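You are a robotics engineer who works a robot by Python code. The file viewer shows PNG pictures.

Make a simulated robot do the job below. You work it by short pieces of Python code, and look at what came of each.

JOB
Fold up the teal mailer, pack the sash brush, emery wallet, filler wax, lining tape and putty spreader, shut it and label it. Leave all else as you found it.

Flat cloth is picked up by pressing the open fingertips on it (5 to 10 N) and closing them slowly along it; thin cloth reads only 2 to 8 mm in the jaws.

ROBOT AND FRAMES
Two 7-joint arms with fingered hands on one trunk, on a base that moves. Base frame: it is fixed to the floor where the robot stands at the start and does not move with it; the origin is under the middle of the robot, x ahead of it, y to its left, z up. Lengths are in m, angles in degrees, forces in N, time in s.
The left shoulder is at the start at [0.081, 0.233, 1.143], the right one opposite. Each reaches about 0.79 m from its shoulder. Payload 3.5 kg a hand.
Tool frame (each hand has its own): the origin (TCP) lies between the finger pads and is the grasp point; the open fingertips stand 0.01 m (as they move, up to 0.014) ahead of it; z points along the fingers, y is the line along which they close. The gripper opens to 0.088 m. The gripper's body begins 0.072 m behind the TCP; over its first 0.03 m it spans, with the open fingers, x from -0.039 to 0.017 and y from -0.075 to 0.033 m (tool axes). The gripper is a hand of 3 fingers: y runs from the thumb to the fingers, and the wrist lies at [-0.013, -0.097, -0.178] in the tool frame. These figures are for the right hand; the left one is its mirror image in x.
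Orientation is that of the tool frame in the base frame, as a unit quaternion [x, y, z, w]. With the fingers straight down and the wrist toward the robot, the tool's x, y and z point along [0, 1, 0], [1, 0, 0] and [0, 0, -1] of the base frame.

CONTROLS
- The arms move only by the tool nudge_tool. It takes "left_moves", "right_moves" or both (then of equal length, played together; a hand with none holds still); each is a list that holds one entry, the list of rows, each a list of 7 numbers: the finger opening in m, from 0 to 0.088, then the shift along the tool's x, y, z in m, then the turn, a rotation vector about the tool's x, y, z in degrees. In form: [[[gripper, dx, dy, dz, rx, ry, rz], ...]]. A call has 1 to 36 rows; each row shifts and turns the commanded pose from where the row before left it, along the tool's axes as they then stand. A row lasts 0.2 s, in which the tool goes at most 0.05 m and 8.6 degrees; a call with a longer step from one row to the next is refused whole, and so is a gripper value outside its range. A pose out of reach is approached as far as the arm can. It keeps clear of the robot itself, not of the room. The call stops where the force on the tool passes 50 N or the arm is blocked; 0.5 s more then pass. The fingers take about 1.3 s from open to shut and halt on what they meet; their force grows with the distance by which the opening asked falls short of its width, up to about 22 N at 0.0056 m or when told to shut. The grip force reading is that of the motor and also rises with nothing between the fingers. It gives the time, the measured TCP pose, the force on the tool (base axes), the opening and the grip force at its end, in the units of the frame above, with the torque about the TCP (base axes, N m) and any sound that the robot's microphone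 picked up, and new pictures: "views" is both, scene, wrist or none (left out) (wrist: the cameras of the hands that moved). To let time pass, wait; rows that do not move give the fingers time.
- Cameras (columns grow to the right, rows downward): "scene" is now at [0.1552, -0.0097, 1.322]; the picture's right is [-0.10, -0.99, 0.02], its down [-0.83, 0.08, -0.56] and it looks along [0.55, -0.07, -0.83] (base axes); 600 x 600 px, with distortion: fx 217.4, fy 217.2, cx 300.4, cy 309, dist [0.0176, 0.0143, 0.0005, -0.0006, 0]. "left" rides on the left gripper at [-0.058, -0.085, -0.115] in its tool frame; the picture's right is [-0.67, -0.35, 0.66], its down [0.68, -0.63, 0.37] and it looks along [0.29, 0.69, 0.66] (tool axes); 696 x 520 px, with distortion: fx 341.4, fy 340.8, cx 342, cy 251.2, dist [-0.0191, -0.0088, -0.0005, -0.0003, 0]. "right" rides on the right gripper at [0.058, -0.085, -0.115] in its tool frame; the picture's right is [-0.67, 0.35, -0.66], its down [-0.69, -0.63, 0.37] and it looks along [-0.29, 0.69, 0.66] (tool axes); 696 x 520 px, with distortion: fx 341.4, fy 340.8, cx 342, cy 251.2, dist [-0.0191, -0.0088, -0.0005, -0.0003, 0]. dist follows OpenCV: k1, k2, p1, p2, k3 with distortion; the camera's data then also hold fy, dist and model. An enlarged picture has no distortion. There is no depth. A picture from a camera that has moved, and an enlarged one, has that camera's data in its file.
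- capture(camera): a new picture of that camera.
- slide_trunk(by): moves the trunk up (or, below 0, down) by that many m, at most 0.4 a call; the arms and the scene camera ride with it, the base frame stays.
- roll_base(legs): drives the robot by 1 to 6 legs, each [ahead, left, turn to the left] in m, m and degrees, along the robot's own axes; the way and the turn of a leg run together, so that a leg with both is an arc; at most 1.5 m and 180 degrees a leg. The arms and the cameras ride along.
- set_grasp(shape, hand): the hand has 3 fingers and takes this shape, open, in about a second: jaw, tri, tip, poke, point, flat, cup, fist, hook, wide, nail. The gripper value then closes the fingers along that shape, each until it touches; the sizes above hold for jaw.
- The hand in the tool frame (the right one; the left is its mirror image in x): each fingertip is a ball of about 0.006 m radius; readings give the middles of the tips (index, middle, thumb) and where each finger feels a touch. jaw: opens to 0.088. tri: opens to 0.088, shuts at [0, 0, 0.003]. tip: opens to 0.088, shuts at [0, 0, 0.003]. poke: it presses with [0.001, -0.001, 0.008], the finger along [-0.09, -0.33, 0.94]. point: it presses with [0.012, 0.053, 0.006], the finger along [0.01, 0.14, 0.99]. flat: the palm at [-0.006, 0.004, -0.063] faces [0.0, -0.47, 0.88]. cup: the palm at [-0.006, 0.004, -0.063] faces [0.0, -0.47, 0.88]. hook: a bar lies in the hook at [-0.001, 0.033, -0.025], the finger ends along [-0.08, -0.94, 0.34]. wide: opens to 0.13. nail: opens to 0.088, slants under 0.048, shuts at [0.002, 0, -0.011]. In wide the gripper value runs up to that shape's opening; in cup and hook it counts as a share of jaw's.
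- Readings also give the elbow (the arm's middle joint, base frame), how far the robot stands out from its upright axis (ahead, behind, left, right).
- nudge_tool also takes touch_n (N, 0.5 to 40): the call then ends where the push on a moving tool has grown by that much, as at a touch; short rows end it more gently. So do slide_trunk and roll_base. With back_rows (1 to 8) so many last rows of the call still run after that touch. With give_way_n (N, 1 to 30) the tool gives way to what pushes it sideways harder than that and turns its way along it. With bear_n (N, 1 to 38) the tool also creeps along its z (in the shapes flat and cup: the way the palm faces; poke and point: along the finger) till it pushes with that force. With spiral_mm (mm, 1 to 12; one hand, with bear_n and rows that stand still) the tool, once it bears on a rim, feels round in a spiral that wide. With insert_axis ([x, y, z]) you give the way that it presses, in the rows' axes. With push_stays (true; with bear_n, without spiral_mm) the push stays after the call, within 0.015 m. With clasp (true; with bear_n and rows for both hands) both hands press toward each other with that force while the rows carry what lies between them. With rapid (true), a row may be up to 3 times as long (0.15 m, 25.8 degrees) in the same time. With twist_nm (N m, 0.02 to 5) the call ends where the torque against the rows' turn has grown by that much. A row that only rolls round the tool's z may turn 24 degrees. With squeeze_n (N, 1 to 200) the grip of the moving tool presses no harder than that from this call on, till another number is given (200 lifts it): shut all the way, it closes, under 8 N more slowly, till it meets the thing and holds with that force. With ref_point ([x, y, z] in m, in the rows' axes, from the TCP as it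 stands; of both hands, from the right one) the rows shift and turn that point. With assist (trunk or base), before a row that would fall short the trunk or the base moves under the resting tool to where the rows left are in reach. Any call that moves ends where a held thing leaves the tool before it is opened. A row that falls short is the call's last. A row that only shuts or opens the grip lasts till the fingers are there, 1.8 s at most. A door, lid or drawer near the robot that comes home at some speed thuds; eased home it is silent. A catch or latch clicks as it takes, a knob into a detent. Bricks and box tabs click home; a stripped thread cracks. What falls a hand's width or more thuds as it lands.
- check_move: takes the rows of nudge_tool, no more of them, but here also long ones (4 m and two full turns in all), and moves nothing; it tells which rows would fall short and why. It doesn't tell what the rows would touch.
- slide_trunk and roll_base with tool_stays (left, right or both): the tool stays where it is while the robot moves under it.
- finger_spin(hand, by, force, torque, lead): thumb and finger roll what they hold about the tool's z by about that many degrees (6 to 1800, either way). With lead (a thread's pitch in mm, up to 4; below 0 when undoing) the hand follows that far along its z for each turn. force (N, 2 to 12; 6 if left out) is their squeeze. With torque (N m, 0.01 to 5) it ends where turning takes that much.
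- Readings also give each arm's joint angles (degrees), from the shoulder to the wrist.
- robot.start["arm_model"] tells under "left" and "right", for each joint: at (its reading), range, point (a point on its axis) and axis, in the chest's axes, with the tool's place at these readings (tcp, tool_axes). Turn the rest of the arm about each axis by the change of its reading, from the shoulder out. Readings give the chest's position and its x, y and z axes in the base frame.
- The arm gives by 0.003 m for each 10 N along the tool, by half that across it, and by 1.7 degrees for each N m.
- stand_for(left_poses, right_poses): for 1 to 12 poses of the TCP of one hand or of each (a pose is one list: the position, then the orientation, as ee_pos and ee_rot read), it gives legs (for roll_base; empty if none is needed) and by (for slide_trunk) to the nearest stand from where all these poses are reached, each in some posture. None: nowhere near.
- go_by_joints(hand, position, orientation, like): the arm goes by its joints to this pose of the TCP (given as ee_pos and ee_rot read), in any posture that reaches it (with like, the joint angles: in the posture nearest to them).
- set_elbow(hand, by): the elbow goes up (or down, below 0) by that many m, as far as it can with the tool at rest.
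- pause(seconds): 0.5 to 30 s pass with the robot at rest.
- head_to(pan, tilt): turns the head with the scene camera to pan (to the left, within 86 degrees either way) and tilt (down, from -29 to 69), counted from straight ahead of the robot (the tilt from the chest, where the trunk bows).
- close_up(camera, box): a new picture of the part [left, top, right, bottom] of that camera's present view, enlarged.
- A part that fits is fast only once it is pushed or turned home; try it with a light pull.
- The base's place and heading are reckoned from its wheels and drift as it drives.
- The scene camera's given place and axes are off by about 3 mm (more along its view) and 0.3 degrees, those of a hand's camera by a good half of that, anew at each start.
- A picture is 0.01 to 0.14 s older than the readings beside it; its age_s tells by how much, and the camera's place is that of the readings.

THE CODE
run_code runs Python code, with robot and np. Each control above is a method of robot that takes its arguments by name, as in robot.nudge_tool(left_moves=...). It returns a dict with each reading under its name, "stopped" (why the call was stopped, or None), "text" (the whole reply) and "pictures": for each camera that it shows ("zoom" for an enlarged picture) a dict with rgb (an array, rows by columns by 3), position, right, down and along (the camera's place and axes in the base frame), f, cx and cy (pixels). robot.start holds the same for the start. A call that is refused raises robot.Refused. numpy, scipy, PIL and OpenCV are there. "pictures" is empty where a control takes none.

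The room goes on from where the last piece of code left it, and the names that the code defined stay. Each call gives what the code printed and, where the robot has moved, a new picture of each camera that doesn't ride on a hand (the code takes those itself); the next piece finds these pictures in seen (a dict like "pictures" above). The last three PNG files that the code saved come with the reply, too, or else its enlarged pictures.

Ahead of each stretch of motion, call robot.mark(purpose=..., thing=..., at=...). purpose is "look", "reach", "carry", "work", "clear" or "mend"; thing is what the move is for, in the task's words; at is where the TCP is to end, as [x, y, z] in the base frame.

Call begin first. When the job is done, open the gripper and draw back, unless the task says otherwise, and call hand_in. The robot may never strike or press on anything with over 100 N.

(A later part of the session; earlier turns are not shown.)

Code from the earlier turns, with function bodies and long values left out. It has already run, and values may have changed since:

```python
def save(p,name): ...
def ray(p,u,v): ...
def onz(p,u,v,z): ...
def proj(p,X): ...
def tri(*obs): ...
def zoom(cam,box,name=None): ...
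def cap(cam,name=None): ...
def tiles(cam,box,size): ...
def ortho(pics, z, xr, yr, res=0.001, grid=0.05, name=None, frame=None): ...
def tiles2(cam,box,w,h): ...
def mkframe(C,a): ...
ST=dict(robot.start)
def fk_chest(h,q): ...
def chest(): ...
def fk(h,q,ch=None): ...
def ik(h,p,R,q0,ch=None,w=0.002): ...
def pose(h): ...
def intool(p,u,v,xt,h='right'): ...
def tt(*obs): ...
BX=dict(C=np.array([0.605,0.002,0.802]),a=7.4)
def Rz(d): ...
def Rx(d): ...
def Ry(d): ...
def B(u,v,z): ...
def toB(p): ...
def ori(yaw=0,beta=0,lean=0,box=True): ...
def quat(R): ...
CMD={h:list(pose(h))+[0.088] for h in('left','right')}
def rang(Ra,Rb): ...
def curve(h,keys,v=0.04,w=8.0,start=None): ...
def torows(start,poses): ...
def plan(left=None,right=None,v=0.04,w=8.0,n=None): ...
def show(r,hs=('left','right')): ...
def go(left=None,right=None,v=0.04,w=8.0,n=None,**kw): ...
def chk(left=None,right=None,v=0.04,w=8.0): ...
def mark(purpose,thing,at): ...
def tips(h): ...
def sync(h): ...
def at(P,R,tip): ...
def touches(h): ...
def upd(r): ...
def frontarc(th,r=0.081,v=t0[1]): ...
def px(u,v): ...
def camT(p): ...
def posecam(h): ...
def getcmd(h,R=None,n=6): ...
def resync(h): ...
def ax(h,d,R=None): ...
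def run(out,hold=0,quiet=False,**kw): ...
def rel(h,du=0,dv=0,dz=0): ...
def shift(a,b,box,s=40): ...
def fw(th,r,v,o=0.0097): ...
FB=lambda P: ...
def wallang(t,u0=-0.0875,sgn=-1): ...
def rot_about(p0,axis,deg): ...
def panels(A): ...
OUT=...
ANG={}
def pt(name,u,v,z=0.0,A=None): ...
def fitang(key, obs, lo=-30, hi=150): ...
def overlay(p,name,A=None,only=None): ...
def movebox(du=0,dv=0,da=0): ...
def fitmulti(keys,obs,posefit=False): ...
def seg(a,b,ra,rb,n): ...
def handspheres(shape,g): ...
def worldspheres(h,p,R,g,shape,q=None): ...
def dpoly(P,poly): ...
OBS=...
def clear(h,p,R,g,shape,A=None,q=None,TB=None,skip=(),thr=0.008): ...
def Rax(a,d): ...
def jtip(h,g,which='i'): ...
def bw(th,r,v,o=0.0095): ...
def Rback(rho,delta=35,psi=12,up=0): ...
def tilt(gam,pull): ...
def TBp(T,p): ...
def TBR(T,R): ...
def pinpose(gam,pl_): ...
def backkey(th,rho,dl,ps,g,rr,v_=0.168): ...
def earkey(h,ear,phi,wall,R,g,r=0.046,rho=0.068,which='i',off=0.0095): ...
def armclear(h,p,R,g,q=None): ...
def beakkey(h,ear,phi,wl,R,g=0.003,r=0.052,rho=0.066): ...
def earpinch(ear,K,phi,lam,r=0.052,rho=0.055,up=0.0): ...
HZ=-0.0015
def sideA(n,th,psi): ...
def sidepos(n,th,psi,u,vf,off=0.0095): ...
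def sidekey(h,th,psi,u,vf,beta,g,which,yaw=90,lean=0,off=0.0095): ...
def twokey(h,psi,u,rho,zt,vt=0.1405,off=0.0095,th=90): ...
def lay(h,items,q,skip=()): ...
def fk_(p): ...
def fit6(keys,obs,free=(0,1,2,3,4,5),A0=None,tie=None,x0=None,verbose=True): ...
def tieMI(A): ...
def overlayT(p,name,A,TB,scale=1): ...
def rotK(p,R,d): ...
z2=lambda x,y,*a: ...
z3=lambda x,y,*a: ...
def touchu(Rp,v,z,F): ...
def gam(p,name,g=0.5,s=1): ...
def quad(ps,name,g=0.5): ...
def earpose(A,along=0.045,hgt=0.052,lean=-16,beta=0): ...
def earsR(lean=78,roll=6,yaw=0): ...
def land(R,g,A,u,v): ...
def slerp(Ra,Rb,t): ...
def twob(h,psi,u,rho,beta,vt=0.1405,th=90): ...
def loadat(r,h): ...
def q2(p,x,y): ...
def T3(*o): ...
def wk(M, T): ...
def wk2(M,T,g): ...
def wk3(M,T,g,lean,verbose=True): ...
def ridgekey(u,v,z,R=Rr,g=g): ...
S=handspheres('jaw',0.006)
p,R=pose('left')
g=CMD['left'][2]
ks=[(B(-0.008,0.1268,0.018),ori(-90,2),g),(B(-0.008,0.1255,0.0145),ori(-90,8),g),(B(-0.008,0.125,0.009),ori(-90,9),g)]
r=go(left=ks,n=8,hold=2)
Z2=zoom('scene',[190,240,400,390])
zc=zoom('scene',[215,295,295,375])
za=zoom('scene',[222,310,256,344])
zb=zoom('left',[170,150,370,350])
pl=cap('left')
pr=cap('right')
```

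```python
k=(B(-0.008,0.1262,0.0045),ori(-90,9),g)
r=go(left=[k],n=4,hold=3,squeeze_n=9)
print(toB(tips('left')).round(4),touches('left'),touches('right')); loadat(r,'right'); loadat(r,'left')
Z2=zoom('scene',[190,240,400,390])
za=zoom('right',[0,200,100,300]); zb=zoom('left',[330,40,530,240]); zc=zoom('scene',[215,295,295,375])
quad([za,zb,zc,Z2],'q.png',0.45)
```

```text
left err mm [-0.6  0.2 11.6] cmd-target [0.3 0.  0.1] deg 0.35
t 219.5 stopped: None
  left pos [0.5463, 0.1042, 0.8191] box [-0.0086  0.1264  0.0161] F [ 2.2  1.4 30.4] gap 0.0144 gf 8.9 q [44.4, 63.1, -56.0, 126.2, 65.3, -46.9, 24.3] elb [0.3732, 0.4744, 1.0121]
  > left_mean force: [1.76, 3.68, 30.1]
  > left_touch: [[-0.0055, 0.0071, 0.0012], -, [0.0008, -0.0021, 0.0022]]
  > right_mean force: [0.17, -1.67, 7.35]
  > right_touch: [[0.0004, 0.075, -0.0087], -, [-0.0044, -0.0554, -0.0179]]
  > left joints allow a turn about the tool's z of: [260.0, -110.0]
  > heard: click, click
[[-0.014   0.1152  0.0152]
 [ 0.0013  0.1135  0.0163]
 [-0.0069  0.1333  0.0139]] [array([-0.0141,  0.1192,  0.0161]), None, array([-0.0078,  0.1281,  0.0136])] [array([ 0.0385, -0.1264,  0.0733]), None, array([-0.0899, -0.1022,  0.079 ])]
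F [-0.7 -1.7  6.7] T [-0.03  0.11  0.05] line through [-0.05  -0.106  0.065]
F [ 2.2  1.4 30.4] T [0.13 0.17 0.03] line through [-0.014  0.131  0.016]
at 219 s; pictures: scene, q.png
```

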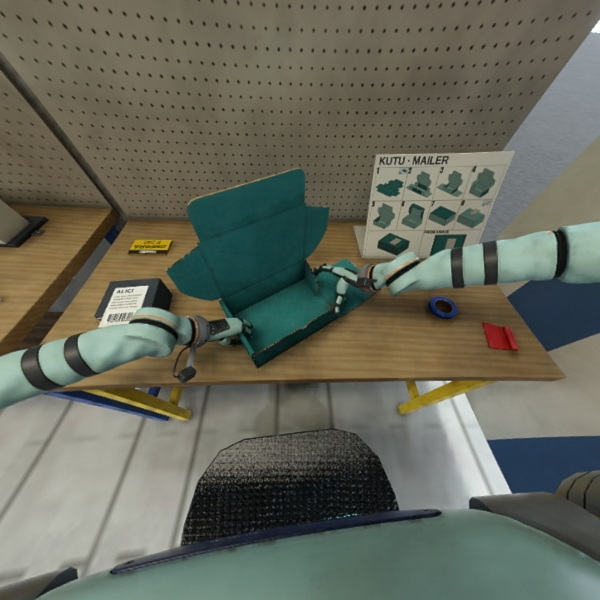

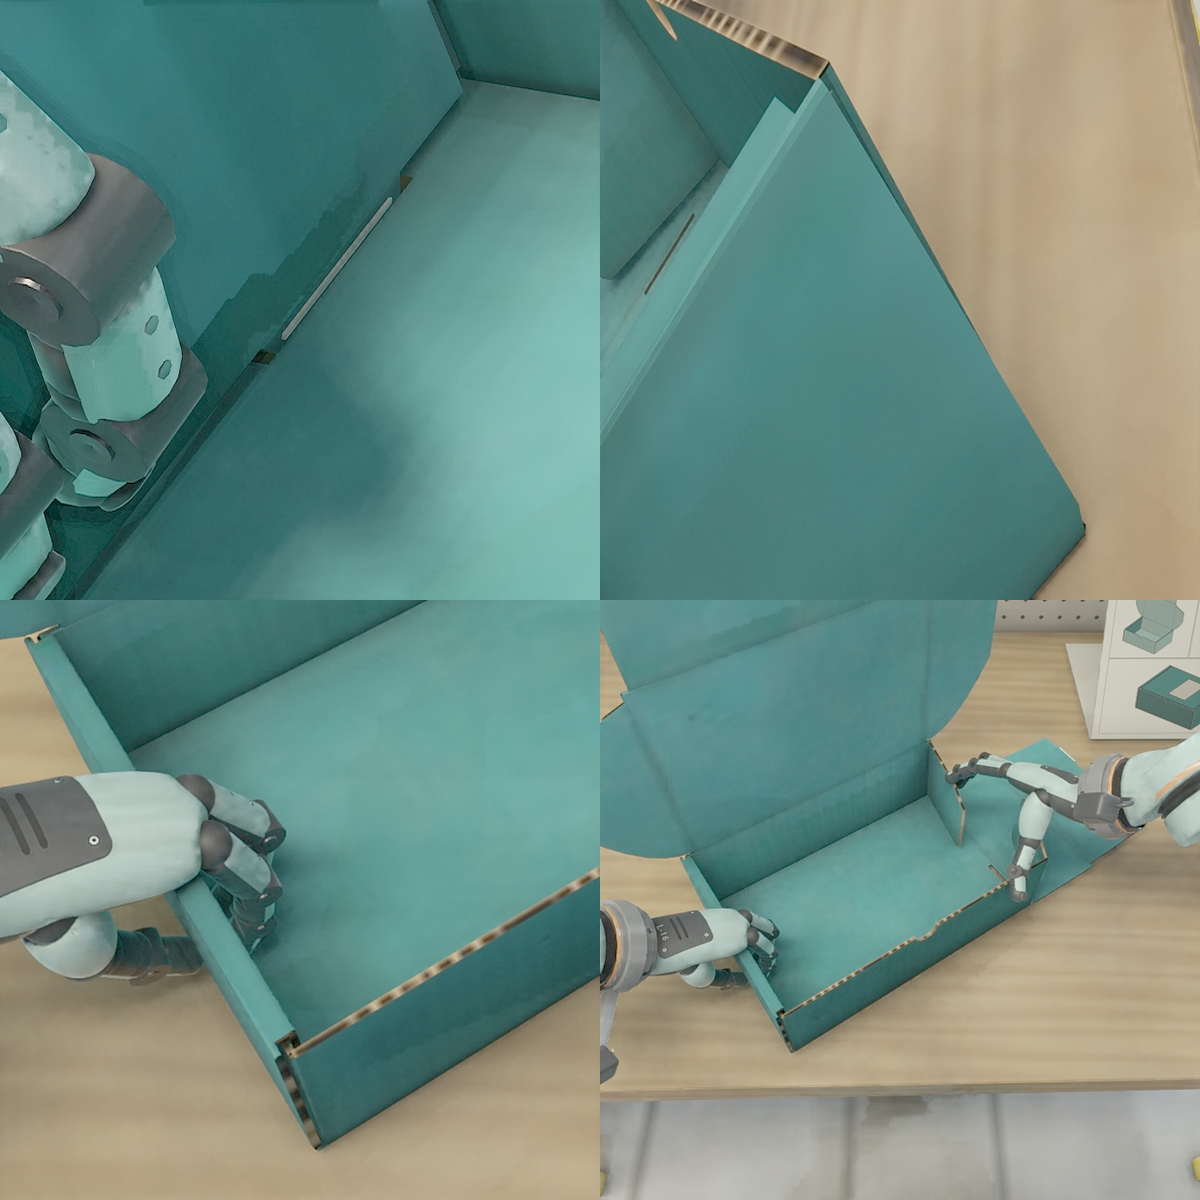

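```python
ANG.update(ML=90,IL=90,OL=90)
p,R,g_=CMD['right']
R1=ori(-8,4)@Rax([0,1,0],30)
kr=[(p+Rz(BX['a'])@np.array([0.002,-0.008,0.012]),R,0.13),(p+Rz(BX['a'])@np.array([-0.002,-0.025,0.04]),R,0.13),
    (np.array([0.60,-0.24,0.94]),ori(35,15,0,False)@Rax([0,1,0],20),0.11),(np.array([0.545,-0.33,0.915]),ori(80,34,0,False),0.088)]
kl=[(B(-0.008,0.1264,0.0150),ori(-90,9),CMD['left'][2])]
for k in kr: print(clear('right',*k,'wide',thr=0.004))
chk(right=kr)
```

```text
[(-5.3, 'mtip', 'KR'), (0.7, 'ttip', 'F'), (0.8, 'itip', 'KR'), (3.8, 'tmid', 'F')]
[]
[]
[]
11 rows: every row is in reach
right fingertips at the last pose, as now bent (base frame): [[0.548, -0.279, 0.964], [0.562, -0.28, 0.963], [0.532, -0.395, 0.886]]
at 219 s; pictures: scene
```

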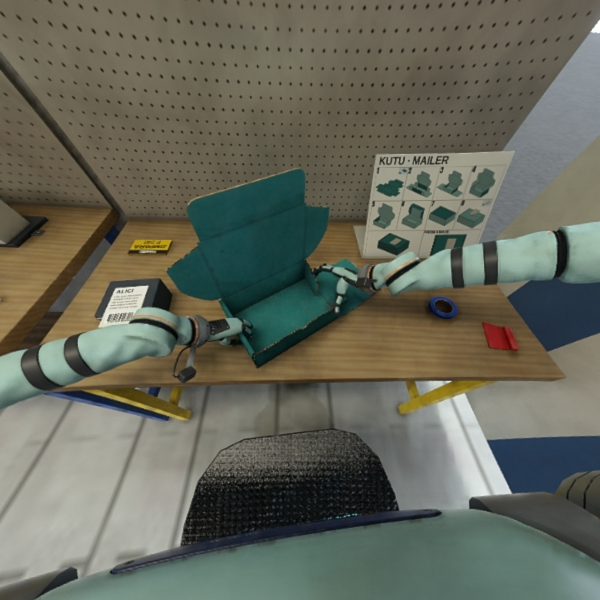

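```python
print({k:np.round(v,4).tolist() for k,v in OUT.items() if k in('OR','MR','IR','WR','KR','FR','K','F','lid','tuck')}); print(HZ,OBS)
BXold=dict(BX)
BX['C']=np.array([0.60,0.0,0.803]); BX['a']=-8.0
A_=dict(ANG); 
keys=[sidekey('right',th,0,0.0,0.283,be,0.088,'t')[0] for th,be in((6,38),(25,38),(45,36),(70,34),(90,32))]
for k in keys: print(k[0].round(3),(k[0]+k[1]@np.array([-0.013,-0.097,-0.178])).round(3),np.linalg.norm(k[0]+k[1]@np.array([-0.013,-0.097,-0.178])-[0.221,-0.235,1.143]).round(3))
k2=[twob('right',psi,0,0.06,be)[0] for psi,be in((100,30),(150,4),(178,-4))]
for k in k2: print(k[0].round(3),k[2],np.linalg.norm(k[0]+k[1]@np.array([-0.013,-0.097,-0.178])-[0.221,-0.235,1.143]).round(3))
BX.update(BXold)
chk(right=kr[:3]+keys+k2)
```

```text
{'F': [[-0.0875, -0.13], [-0.0875, 0.13], [-0.168, 0.13], [-0.168, -0.13]], 'K': [[0.0875, -0.13], [0.0875, 0.13], [0.168, 0.13], [0.168, -0.13]], 'lid': [[0.168, -0.122], [0.168, 0.122], [0.338, 0.122], [0.338, -0.122]], 'tuck': [[0.338, -0.118], [0.338, 0.118], [0.398, 0.118], [0.409, 0.113], [0.414, 0.102], [0.414, -0.102], [0.409, -0.113], [0.398, -0.118]], 'FR': [[-0.0895, -0.13], [-0.0895, -0.209], [-0.093, -0.212], [-0.15, -0.212], [-0.162, -0.187], [-0.166, -0.13]], 'KR': [[0.0895, -0.13], [0.0895, -0.209], [0.093, -0.212], [0.15, -0.212], [0.162, -0.187], [0.166, -0.13]], 'WR': [[0.17, -0.122], [0.174, -0.139], [0.186, -0.157], [0.21, -0.176], [0.243, -0.194], [0.307, -0.194], [0.331, -0.122]], 'OR': [[-0.0875, -0.1325], [-0.0875, -0.215], [0.0875, -0.215], [0.0875, -0.1325]], 'MR': [[-0.084, -0.215], [-0.084, -0.221], [0.084, -0.221], [0.084, -0.215]], 'IR': [[-0.084, -0.221], [-0.081, -0.299], [0.081, -0.299], [0.084, -0.221]]}
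-0.0015 {'disp': ([0.615, 0.312, 0.8], [0.728, 0.43, 0.874]), 'peg': ([1.05, -1, 0.8], [1.2, 1, 2]), 'table': ([0.475, -0.65, 0.75], [1.1, 0.6, 0.8]), 'brush': ([0.55, 0.35, 0.8], [0.585, 0.56, 0.818]), 'label': ([0.58, 0.33, 0.865], [0.7, 0.415, 0.885]), 'card0': ([np.float64(0.817), -0.42, np.float64(0.8)], [1.02, -0.283, np.float64(0.8400000000000001)]), 'cardb0': ([np.float64(0.7899999999999999), -0.7, np.float64(0.8)], [1.02, -0.42, np.float64(0.8400000000000001)]), 'card1': ([np.float64(0.84), -0.42, np.float64(0.8400000000000001)], [1.02, -0.283, np.float64(0.8800000000000001)]), 'cardb1': ([np.float64(0.813), -0.7, np.float64(0.8400000000000001)], [1.02, -0.42, np.float64(0.8800000000000001)]), 'card2': ([np.float64(0.863), -0.42, np.float64(0.8800000000000001)], [1.02, -0.283, np.float64(0.9200000000000002)]), 'cardb2': ([np.float64(0.836), -0.7, np.float64(0.8800000000000001)], [1.02, -0.42, np.float64(0.9200000000000002)]), 'card3': ([np.float64(0.886), -0.42, np.float64(0.9200000000000002)], [1.02, -0.283, np.float64(0.9600000000000002)]), 'cardb3': ([np.float64(0.859), -0.7, np.float64(0.9200000000000002)], [1.02, -0.42, np.float64(0.9600000000000002)]), 'card4': ([np.float64(0.909), -0.42, np.float64(0.9600000000000002)], [1.02, -0.283, np.float64(1.0000000000000002)]), 'cardb4': ([np.float64(0.882), -0.7, np.float64(0.9600000000000002)], [1.02, -0.42, np.float64(1.0000000000000002)]), 'card5': ([np.float64(0.932), -0.42, np.float64(1.0000000000000002)], [1.02, -0.283, np.float64(1.0400000000000003)]), 'cardb5': ([np.float64(0.905), -0.7, np.float64(1.0000000000000002)], [1.02, -0.42, np.float64(1.0400000000000003)]), 'card6': ([np.float64(0.9550000000000001), -0.42, np.float64(1.0400000000000003)], [1.02, -0.283, np.float64(1.0800000000000003)]), 'cardb6':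 ([np.float64(0.928), -0.7, np.float64(1.0400000000000003)], [1.02, -0.42, np.float64(1.0800000000000003)])}
[ 0.566 -0.242  0.841] [ 0.553 -0.428  0.921] 0.443
[ 0.568 -0.231  0.889] [ 0.554 -0.417  0.97 ] 0.418
[ 0.572 -0.203  0.932] [ 0.559 -0.386  1.019] 0.39
[ 0.579 -0.149  0.969] [ 0.567 -0.329  1.062] 0.367
[ 0.586 -0.098  0.979] [ 0.575 -0.274  1.079] 0.361
[ 0.583 -0.103  0.867] 0.07087849160250563 0.393
[ 0.582 -0.114  0.839] 0.03734762043579902 0.383
[ 0.58  -0.127  0.829] 0.010647003476084745 0.384
27 rows: every row is in reach
right fingertips at the last pose, as now bent (base frame): [[0.585, -0.057, 0.835], [0.599, -0.058, 0.834], [0.569, -0.197, 0.846]]
at 219 s; pictures: scene
```

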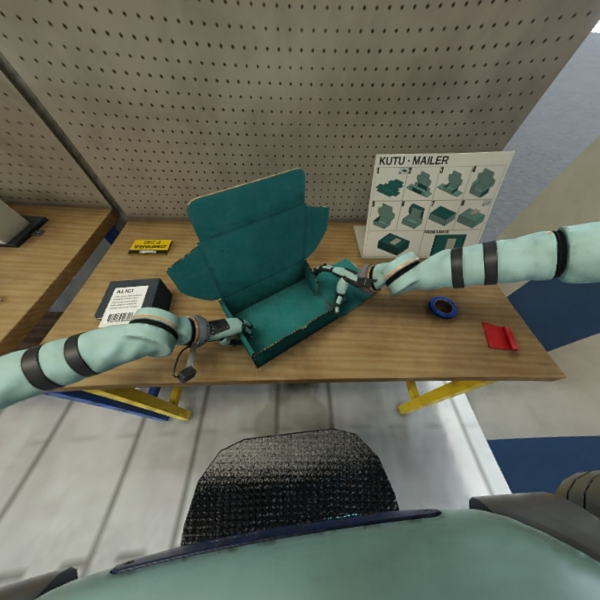

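```python
kr[2]=(np.array([0.60,-0.235,0.935]),ori(45,18,0,False)@Rax([0,1,0],20),0.11)
kr[3]=(np.array([0.56,-0.30,0.885]),ori(82,38,0,False),0.088)
mark('clear','mailer: let go of the end walls',kr[-1][0])
o=plan(right=kr,v=0.03); n=len(o['right'])
ol=plan(left=kl,n=4)['left']; o['left']=ol+[ol[-1]]*(n-4)
r=run(o,squeeze_n=200)
r=upd(robot.set_grasp(shape='jaw',hand='right'))
show(r); print(toB(tips('left')).round(4),touches('left'))
pl=cap('left'); pr=cap('right'); Z2=zoom('scene',[190,240,400,390]); ps=cap('scene')
quad([pl,pr,Z2,ps],'q.png',0.6); gam(Z2,'z2.png',0.6,2)
```

```text
right err mm [ 0.  -0.6 -0.5] cmd-target [-0.2 -0.5 -0.3] deg 0.15
  left err mm [-0.1 -1.1  2.2] cmd-target [ 0.3 -0.2 -0.1] deg 0.11
t 223.0 stopped: None
  right pos [0.5603, -0.3005, 0.8845] box [-0.1931 -0.234   0.0815] F [0.2 0.6 0.4] gap 0.0803 gf 0.1 q [84.5, 89.9, -117.2, 95.4, -2.8, 74.5, 23.4] elb [0.3427, -0.5127, 1.1725]
  left pos [0.5473, 0.1035, 0.8202] box [-0.0081  0.1253  0.0172] F [0.4 1.  7. ] gap 0.0111 gf 21.8 q [45.0, 63.8, -55.7, 127.2, 65.9, -47.8, 25.1] elb [0.3721, 0.4739, 1.0142]
  > left_touch: [[-0.0045, 0.0081, 0.0021], [0.0092, 0.0085, 0.0012], [0.0011, -0.0029, 0.0013]]
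  > left joints allow a turn about the tool's z of: [260.0, -110.0]
  > right joints allow a turn about the tool's z of: [70.0, -260.0]
t 224.4 stopped: None
  left pos [0.5473, 0.1035, 0.8202] box [-0.0081  0.1253  0.0172] F [0.3 2.1 6.2] gap 0.0111 gf 21.5 q [45.0, 63.8, -55.7, 127.2, 65.9, -47.8, 25.1] elb [0.3721, 0.4739, 1.0142]
  right pos [0.5602, -0.3005, 0.8843] box [-0.1932 -0.234   0.0813] F [-0.6  0.4 -0.4] gap 0.0803 gf 0.0 q [84.5, 89.9, -117.2, 95.4, -2.8, 74.4, 23.4] elb [0.3427, -0.5127, 1.1725]
  > left_touch: [[-0.0034, 0.008, 0.0013], [0.0092, 0.0075, 0.0006], [0.0011, -0.0021, 0.0015]]
[[-0.0117  0.1143  0.017 ]
 [ 0.0008  0.1138  0.0173]
 [-0.0073  0.1299  0.0148]] [array([-0.0115,  0.1172,  0.0172]), array([0.0011, 0.1178, 0.0178]), array([-0.007 ,  0.1272,  0.0154])]
at 225 s; pictures: scene, q.png, z2.png
```

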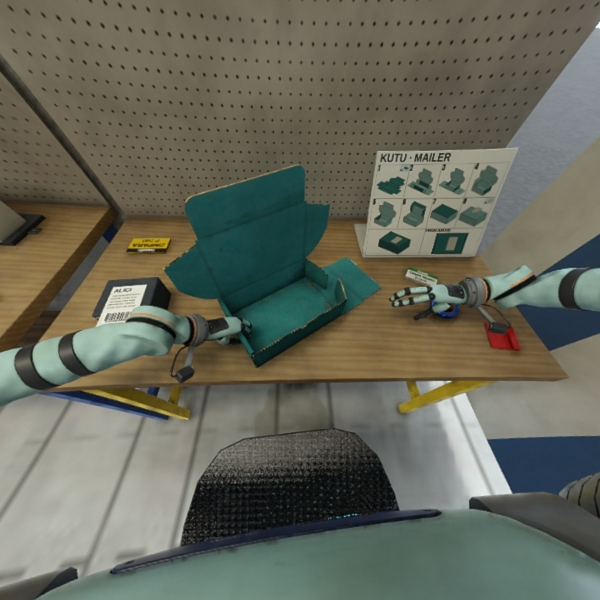

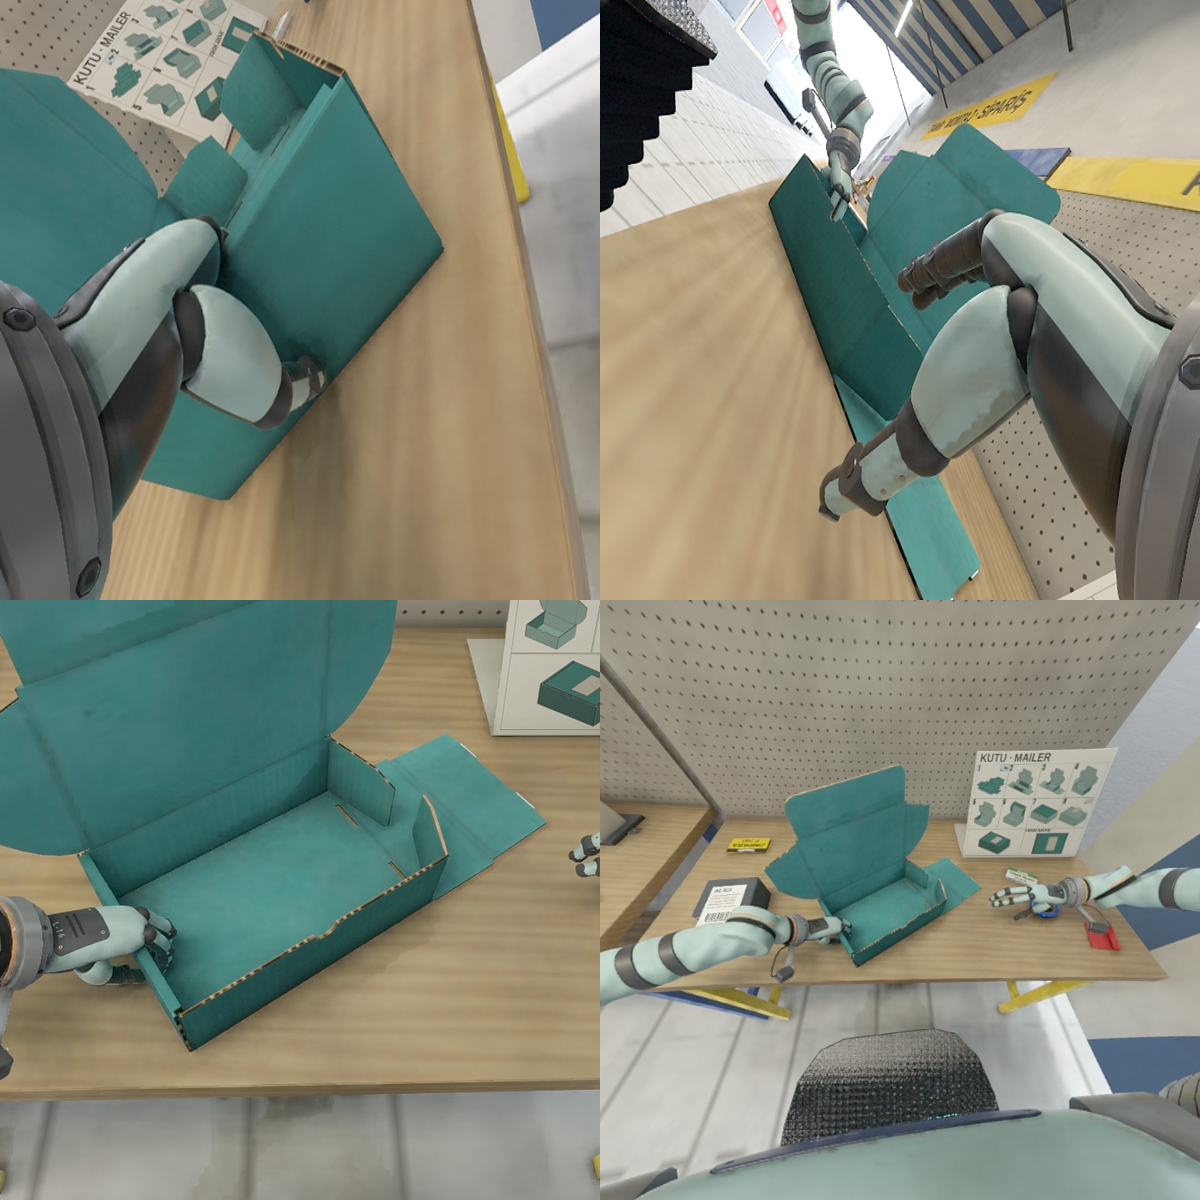

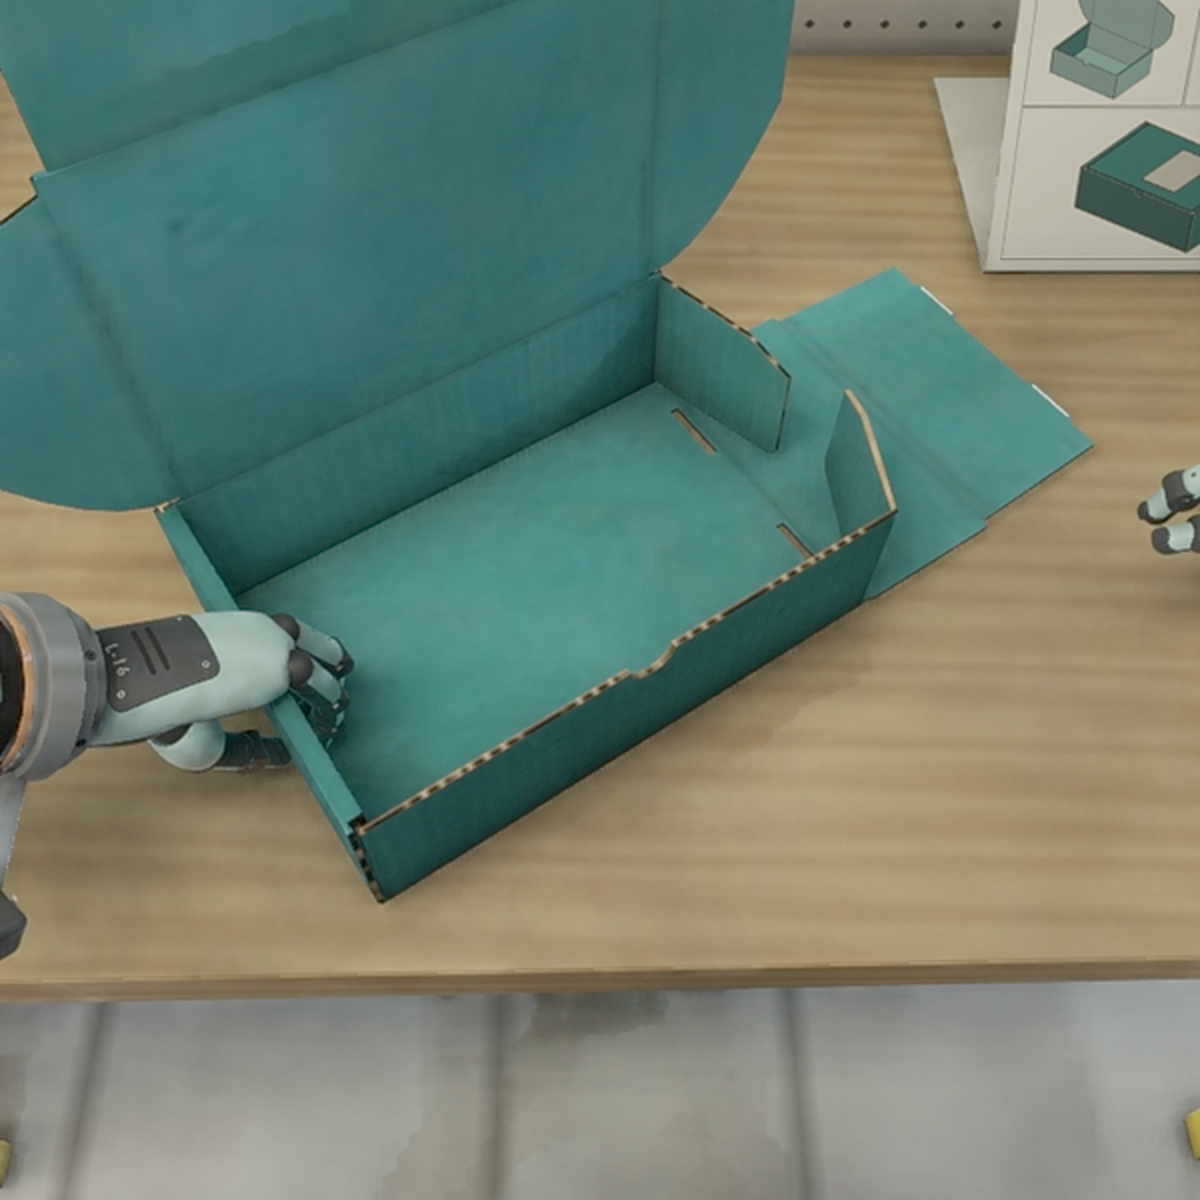

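```python
obs=[z2(987,525,'OR',-0.0875,-0.215),z2(773,320,'OR',0.0875,-0.215),z2(895,268,'IR',0.081,-0.299),z2(1094,445,'IR',-0.081,-0.299),
 z2(385,899,'F',-0.0875,0.13,-0.003),z2(896,511,'F',-0.168,-0.13,-0.0015),z2(360,829,'F',-0.168,0.13,-0.0015),z2(660,272,'K',0.168,-0.13),z2(655,381,'K',0.089,-0.129),
 z2(778,449,'KR',0.093,-0.212),z2(790,377,'KR',0.15,-0.212),z2(850,391,'FR',-0.15,-0.212),z2(33,178,'lid',0.338,0.122)]
A,TB=fit6(['F','K','KR','FR','lid'],obs,free=(0,1,5))
overlayT(Z2,'o.png',A,TB,2); overlayT(pl,'ol.png',A,TB,2)
```

```text
{'F': 87.7, 'K': 90.4, 'KR': 72.3, 'FR': 60.8, 'lid': -0.3} pose mm/deg [ 2.8 -6.   0.   0.   0.  -0.6] 
res [[0.3, -0.3], [1.5, -1.8], [-0.4, -0.6], [0.4, 0.1], [0.6, 0.4], [-0.3, 0.4], [-1.3, 0.6], [0.7, 0.5], [-0.7, -0.1], [-0.9, -0.0], [0.1, -0.7], [0.0, 0.4], [-0.1, 0.1]]
at 225 s; pictures: o.png, ol.png
```

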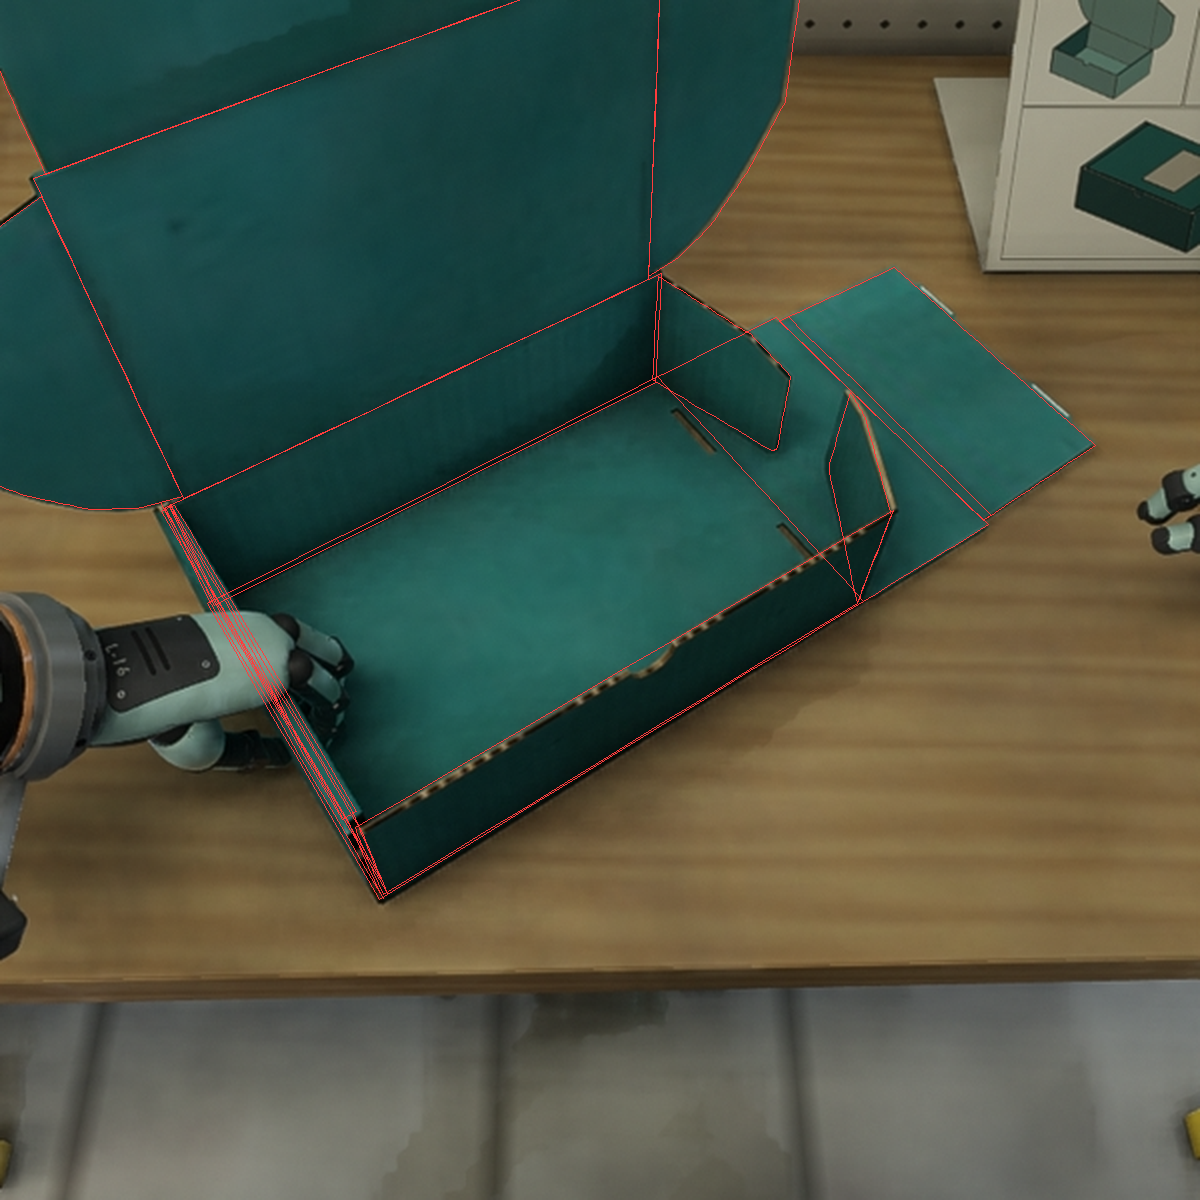

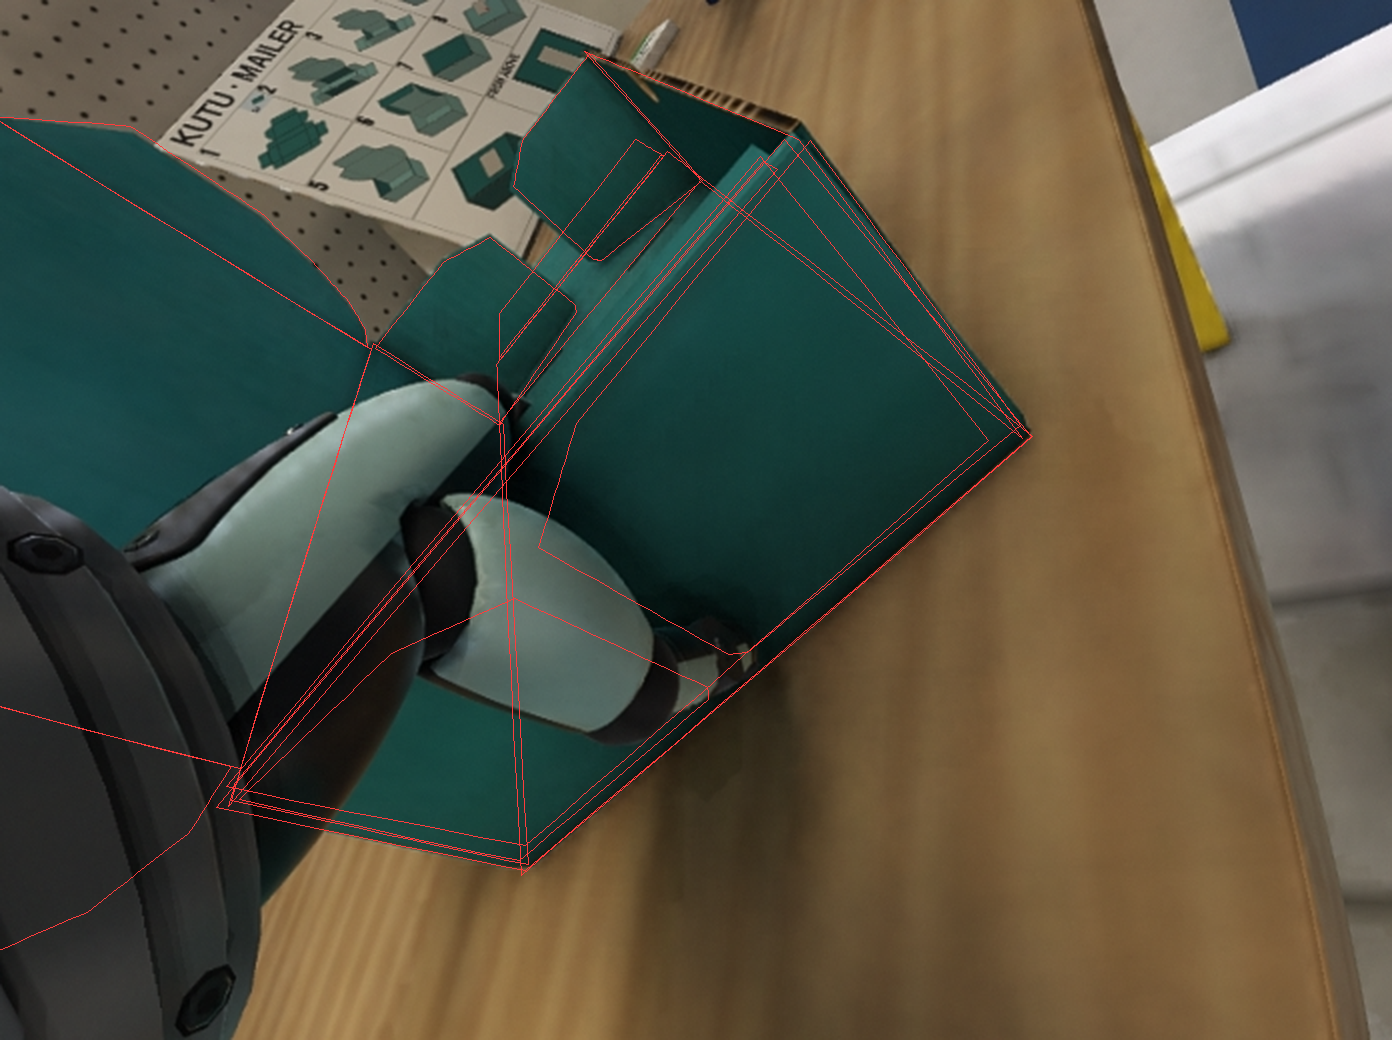

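```python
ANG.update({k:float(A[k]) for k in('F','K','KR','FR','lid')}); movebox(0.0028,-0.006,-0.6)
CMD['right'][2]=0.088
def Tbox(C,a,tilt=0,lift=0):
    T=np.eye(4); T[:3,:3]=Rz(a); T[:3,3]=np.array(C)+[0,0,lift]
    return T@rot_about([0,0.134,-0.003],[-1,0,0],tilt)
T0b=Tbox(BX['C'],BX['a']); p,R=pose('left'); H=np.eye(4); H[:3,:3]=CMD['left'][1]; H[:3,3]=p
Hb=np.linalg.inv(T0b)@H
C1=np.array([0.60,0.0,0.803]); a1=-8.0
def lk(s,tilt,lift):
    T=Tbox(BX['C']+(C1-BX['C'])*s,BX['a']+(a1-BX['a'])*s,tilt,lift); X=T@Hb
    return (X[:3,3],X[:3,:3],CMD['left'][2]),T
ks=[]
for s,t,l in((0,1.5,0.001),(0.1,4,0.0015),(0.35,5.5,0.0015),(0.7,5.5,0.0015),(1,5.5,0.0005)):
    k,T=lk(s,t,l); ks.append(k); print(k[0].round(4),(T@[0,-0.3,-0.003,1]).round(3))
chk(left=ks)
mark('work','mailer: turn it square and tip its right side up',ks[-1][0])
r=go(left=ks,w=4,hold=1)
print(touches('left'))
pl=cap('left'); pr=cap('right'); Z2=zoom('scene',[190,240,400,390]); ps=cap('scene')
quad([pl,pr,Z2,ps],'q.png',0.6); gam(Z2,'z2.png',0.6,2)
```

```text
box {'C': array([ 0.6206, -0.006 ,  0.803 ]), 'a': np.float64(28.488999839655676)}
[0.547  0.104  0.8213] [ 0.764 -0.27   0.812  1.   ]
[0.5518 0.1098 0.8218] [ 0.744 -0.277  0.832  1.   ]
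[0.5656 0.121  0.8219] [ 0.694 -0.291  0.843  1.   ]
[0.5871 0.1306 0.8219] [ 0.622 -0.299  0.843  1.   ]
[0.6064 0.1336 0.8209] [ 0.559 -0.295  0.842  1.   ]
5 rows: every row is in reach
left fingertips at the last pose, as now bent (base frame): [[0.601, 0.123, 0.822], [0.614, 0.12, 0.822], [0.608, 0.138, 0.819]]
  left err mm [ 0.1 -0.4  0.4] cmd-target [ 0.   0.4 -0.3] deg 0.35
t 229.8 stopped: None
  left pos [0.6067, 0.1333, 0.8213] box [0.0542 0.1291 0.0183] F [-0.3 -0.5  0.5] gap 0.0112 gf 21.5 q [55.3, 57.7, -56.6, 92.8, 137.5, -65.9, -55.0] elb [0.4169, 0.4438, 1.0232]
  > left_touch: [[-0.0039, 0.0089, 0.0022], [0.0116, 0.008, 0.0004], [0.0019, -0.0006, 0.0014]]
  > left joints allow a turn about the tool's z of: [200.0, -40.0]
[array([0.0456, 0.1239, 0.0184]), array([0.0589, 0.1159, 0.0198]), array([0.0558, 0.1281, 0.0168])]
at 230 s; pictures: scene, q.png, z2.png
```

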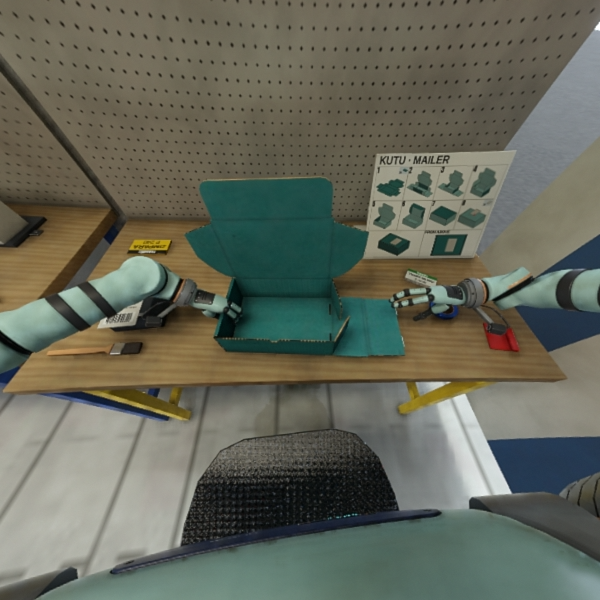

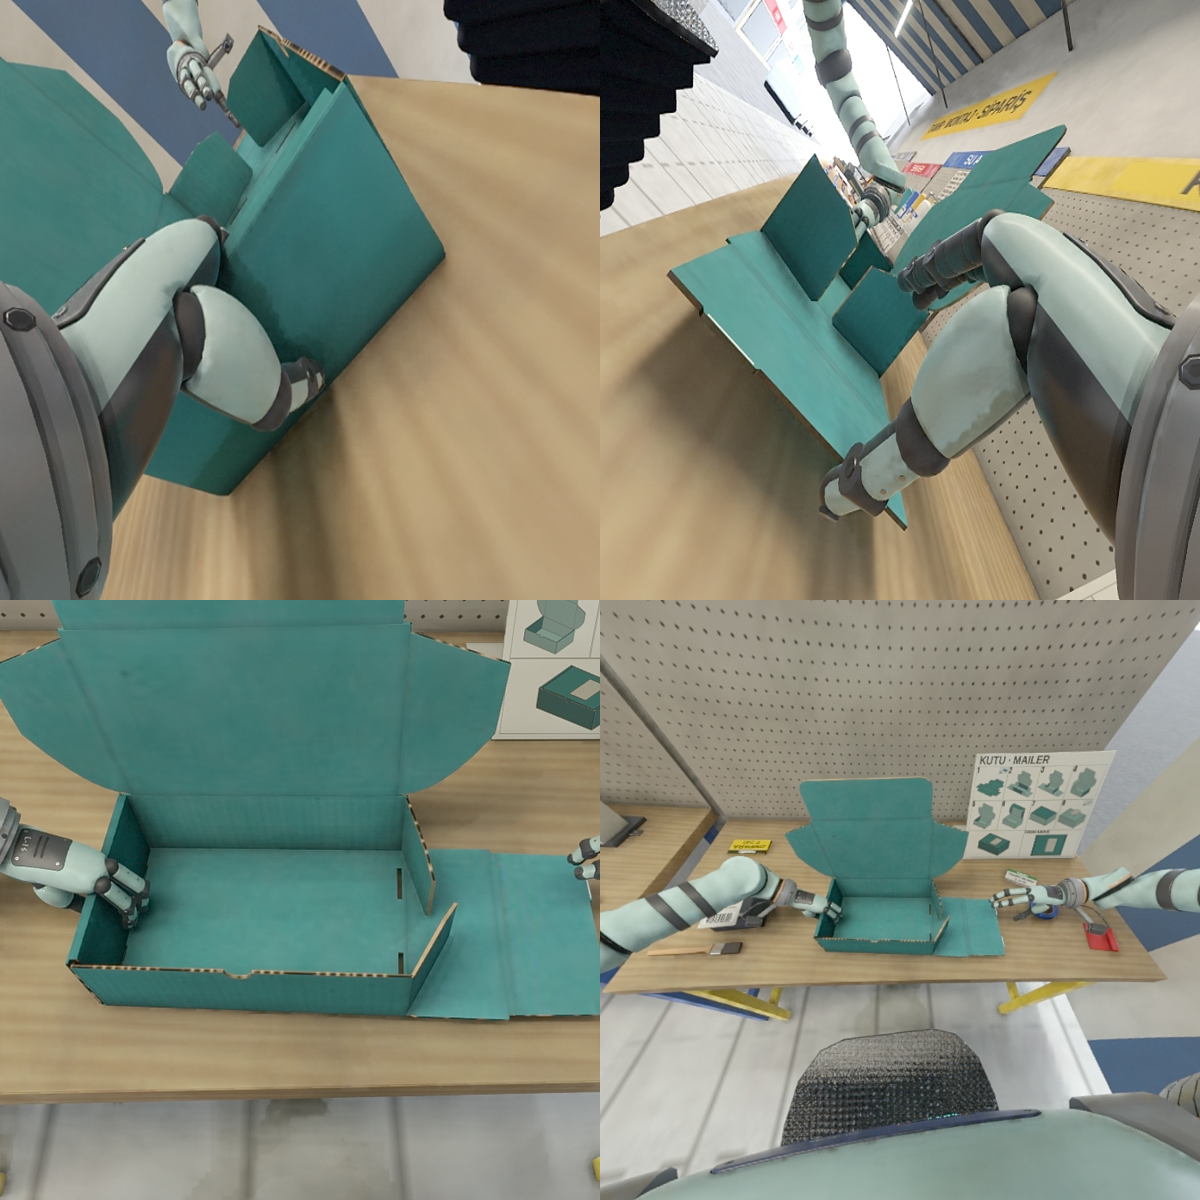

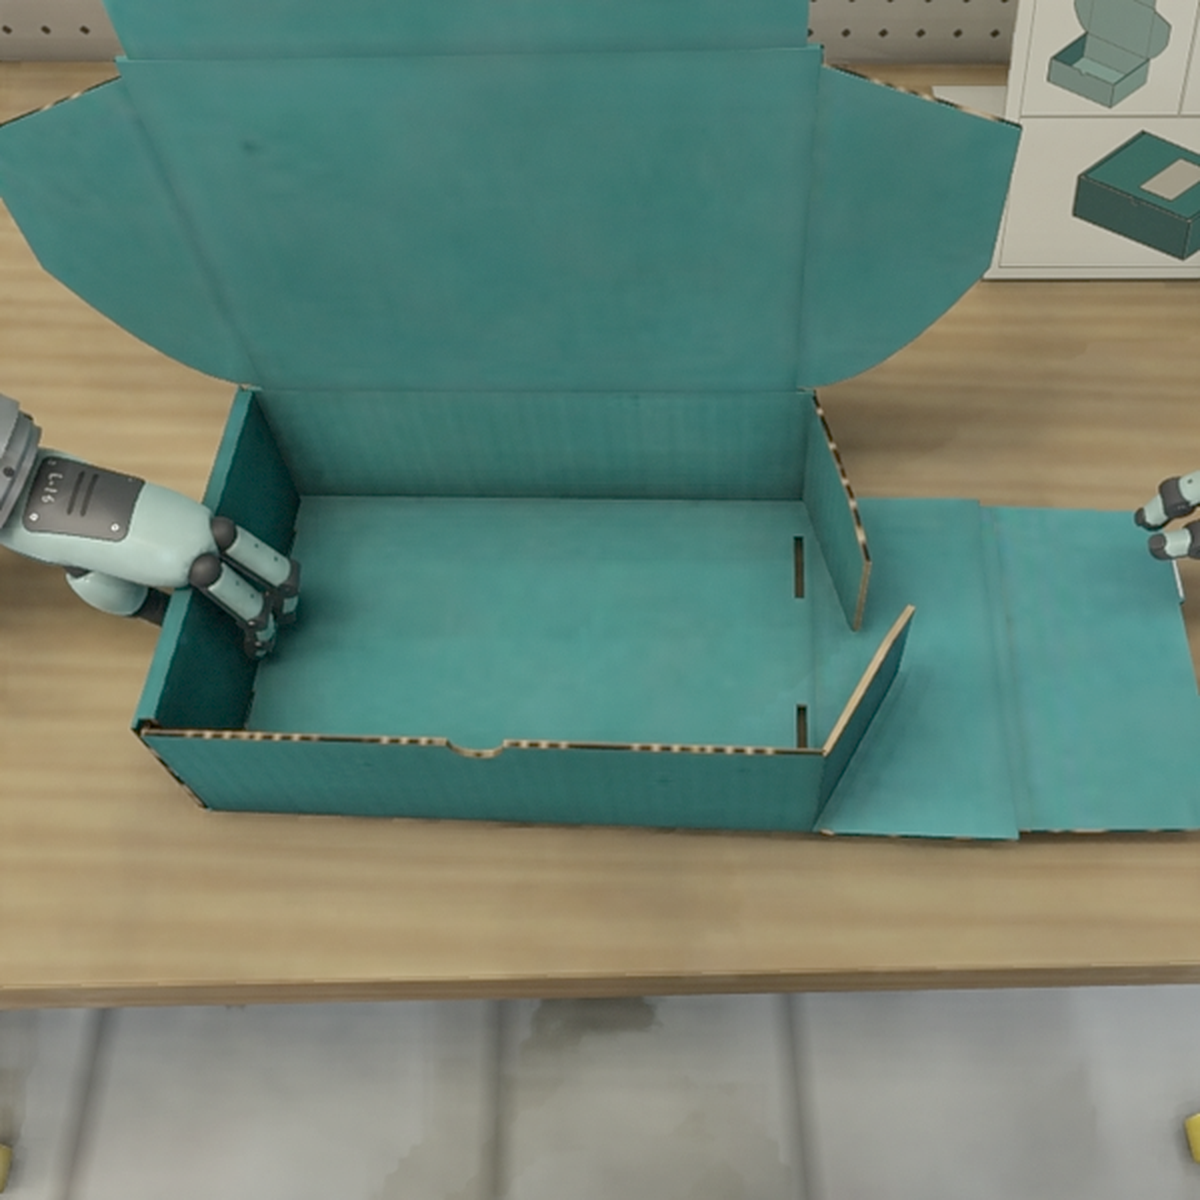

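```python
BX['C']=C1.copy(); BX['a']=a1
gam(pr,'pr.png',0.6,2)
obs=[z2(1019,838,'OR',-0.0875,-0.215),z2(978,500,'OR',0.0875,-0.215),
 z2(208,809,'F',-0.0875,0.13,-0.003),z2(826,752,'F',-0.168,-0.13,-0.0015),z2(147,732,'F',-0.168,0.13,-0.0015),z2(814,392,'K',0.168,-0.13),z2(803,499,'K',0.089,-0.129),z2(301,495,'K',0.089,0.125),
 z2(857,629,'KR',0.093,-0.212,-0.0015),z2(867,560,'KR',0.15,-0.212,-0.0015),z2(911,606,'FR',-0.15,-0.212,-0.0015),z2(117,59,'lid',0.338,0.122),z2(821,47,'lid',0.338,-0.122),z2(1020,127,'WR',0.307,-0.194)]
A,TB=fit6(['F','K','KR','FR','lid','WR'],obs)
overlayT(Z2,'o.png',A,TB,2); overlayT(pr,'ol.png',A,TB,2)
print(clear('left',*pose('left'),0.011,'jaw',q=np.array(ST['left_joint angles']),TB=TB,thr=0.03,skip=tuple(OUT)))
```

```text
{'F': 88.0, 'K': 90.2, 'KR': 74.3, 'FR': 62.6, 'lid': -0.1, 'WR': 1.4} pose mm/deg [-4.8 -0.6 12.  -4.3  0.5 -1.3] 
res [[-0.3, -1.0], [-0.2, -0.2], [1.3, 1.9], [-0.6, -0.4], [-3.0, -0.2], [-0.2, 0.2], [-0.7, 0.4], [1.6, -0.6], [-0.5, 0.4], [0.5, -0.3], [-0.2, 0.4], [0.1, 0.1], [0.1, -0.1], [1.4, -0.1]]
[(9.9, 'ttip', 'table'), (14.3, 'mtip', 'table'), (15.0, 'itip', 'table'), (22.0, 'tmid', 'table'), (26.5, 'imid', 'table'), (26.7, 'mmid', 'table')]
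at 230 s; pictures: pr.png, o.png, ol.png
```

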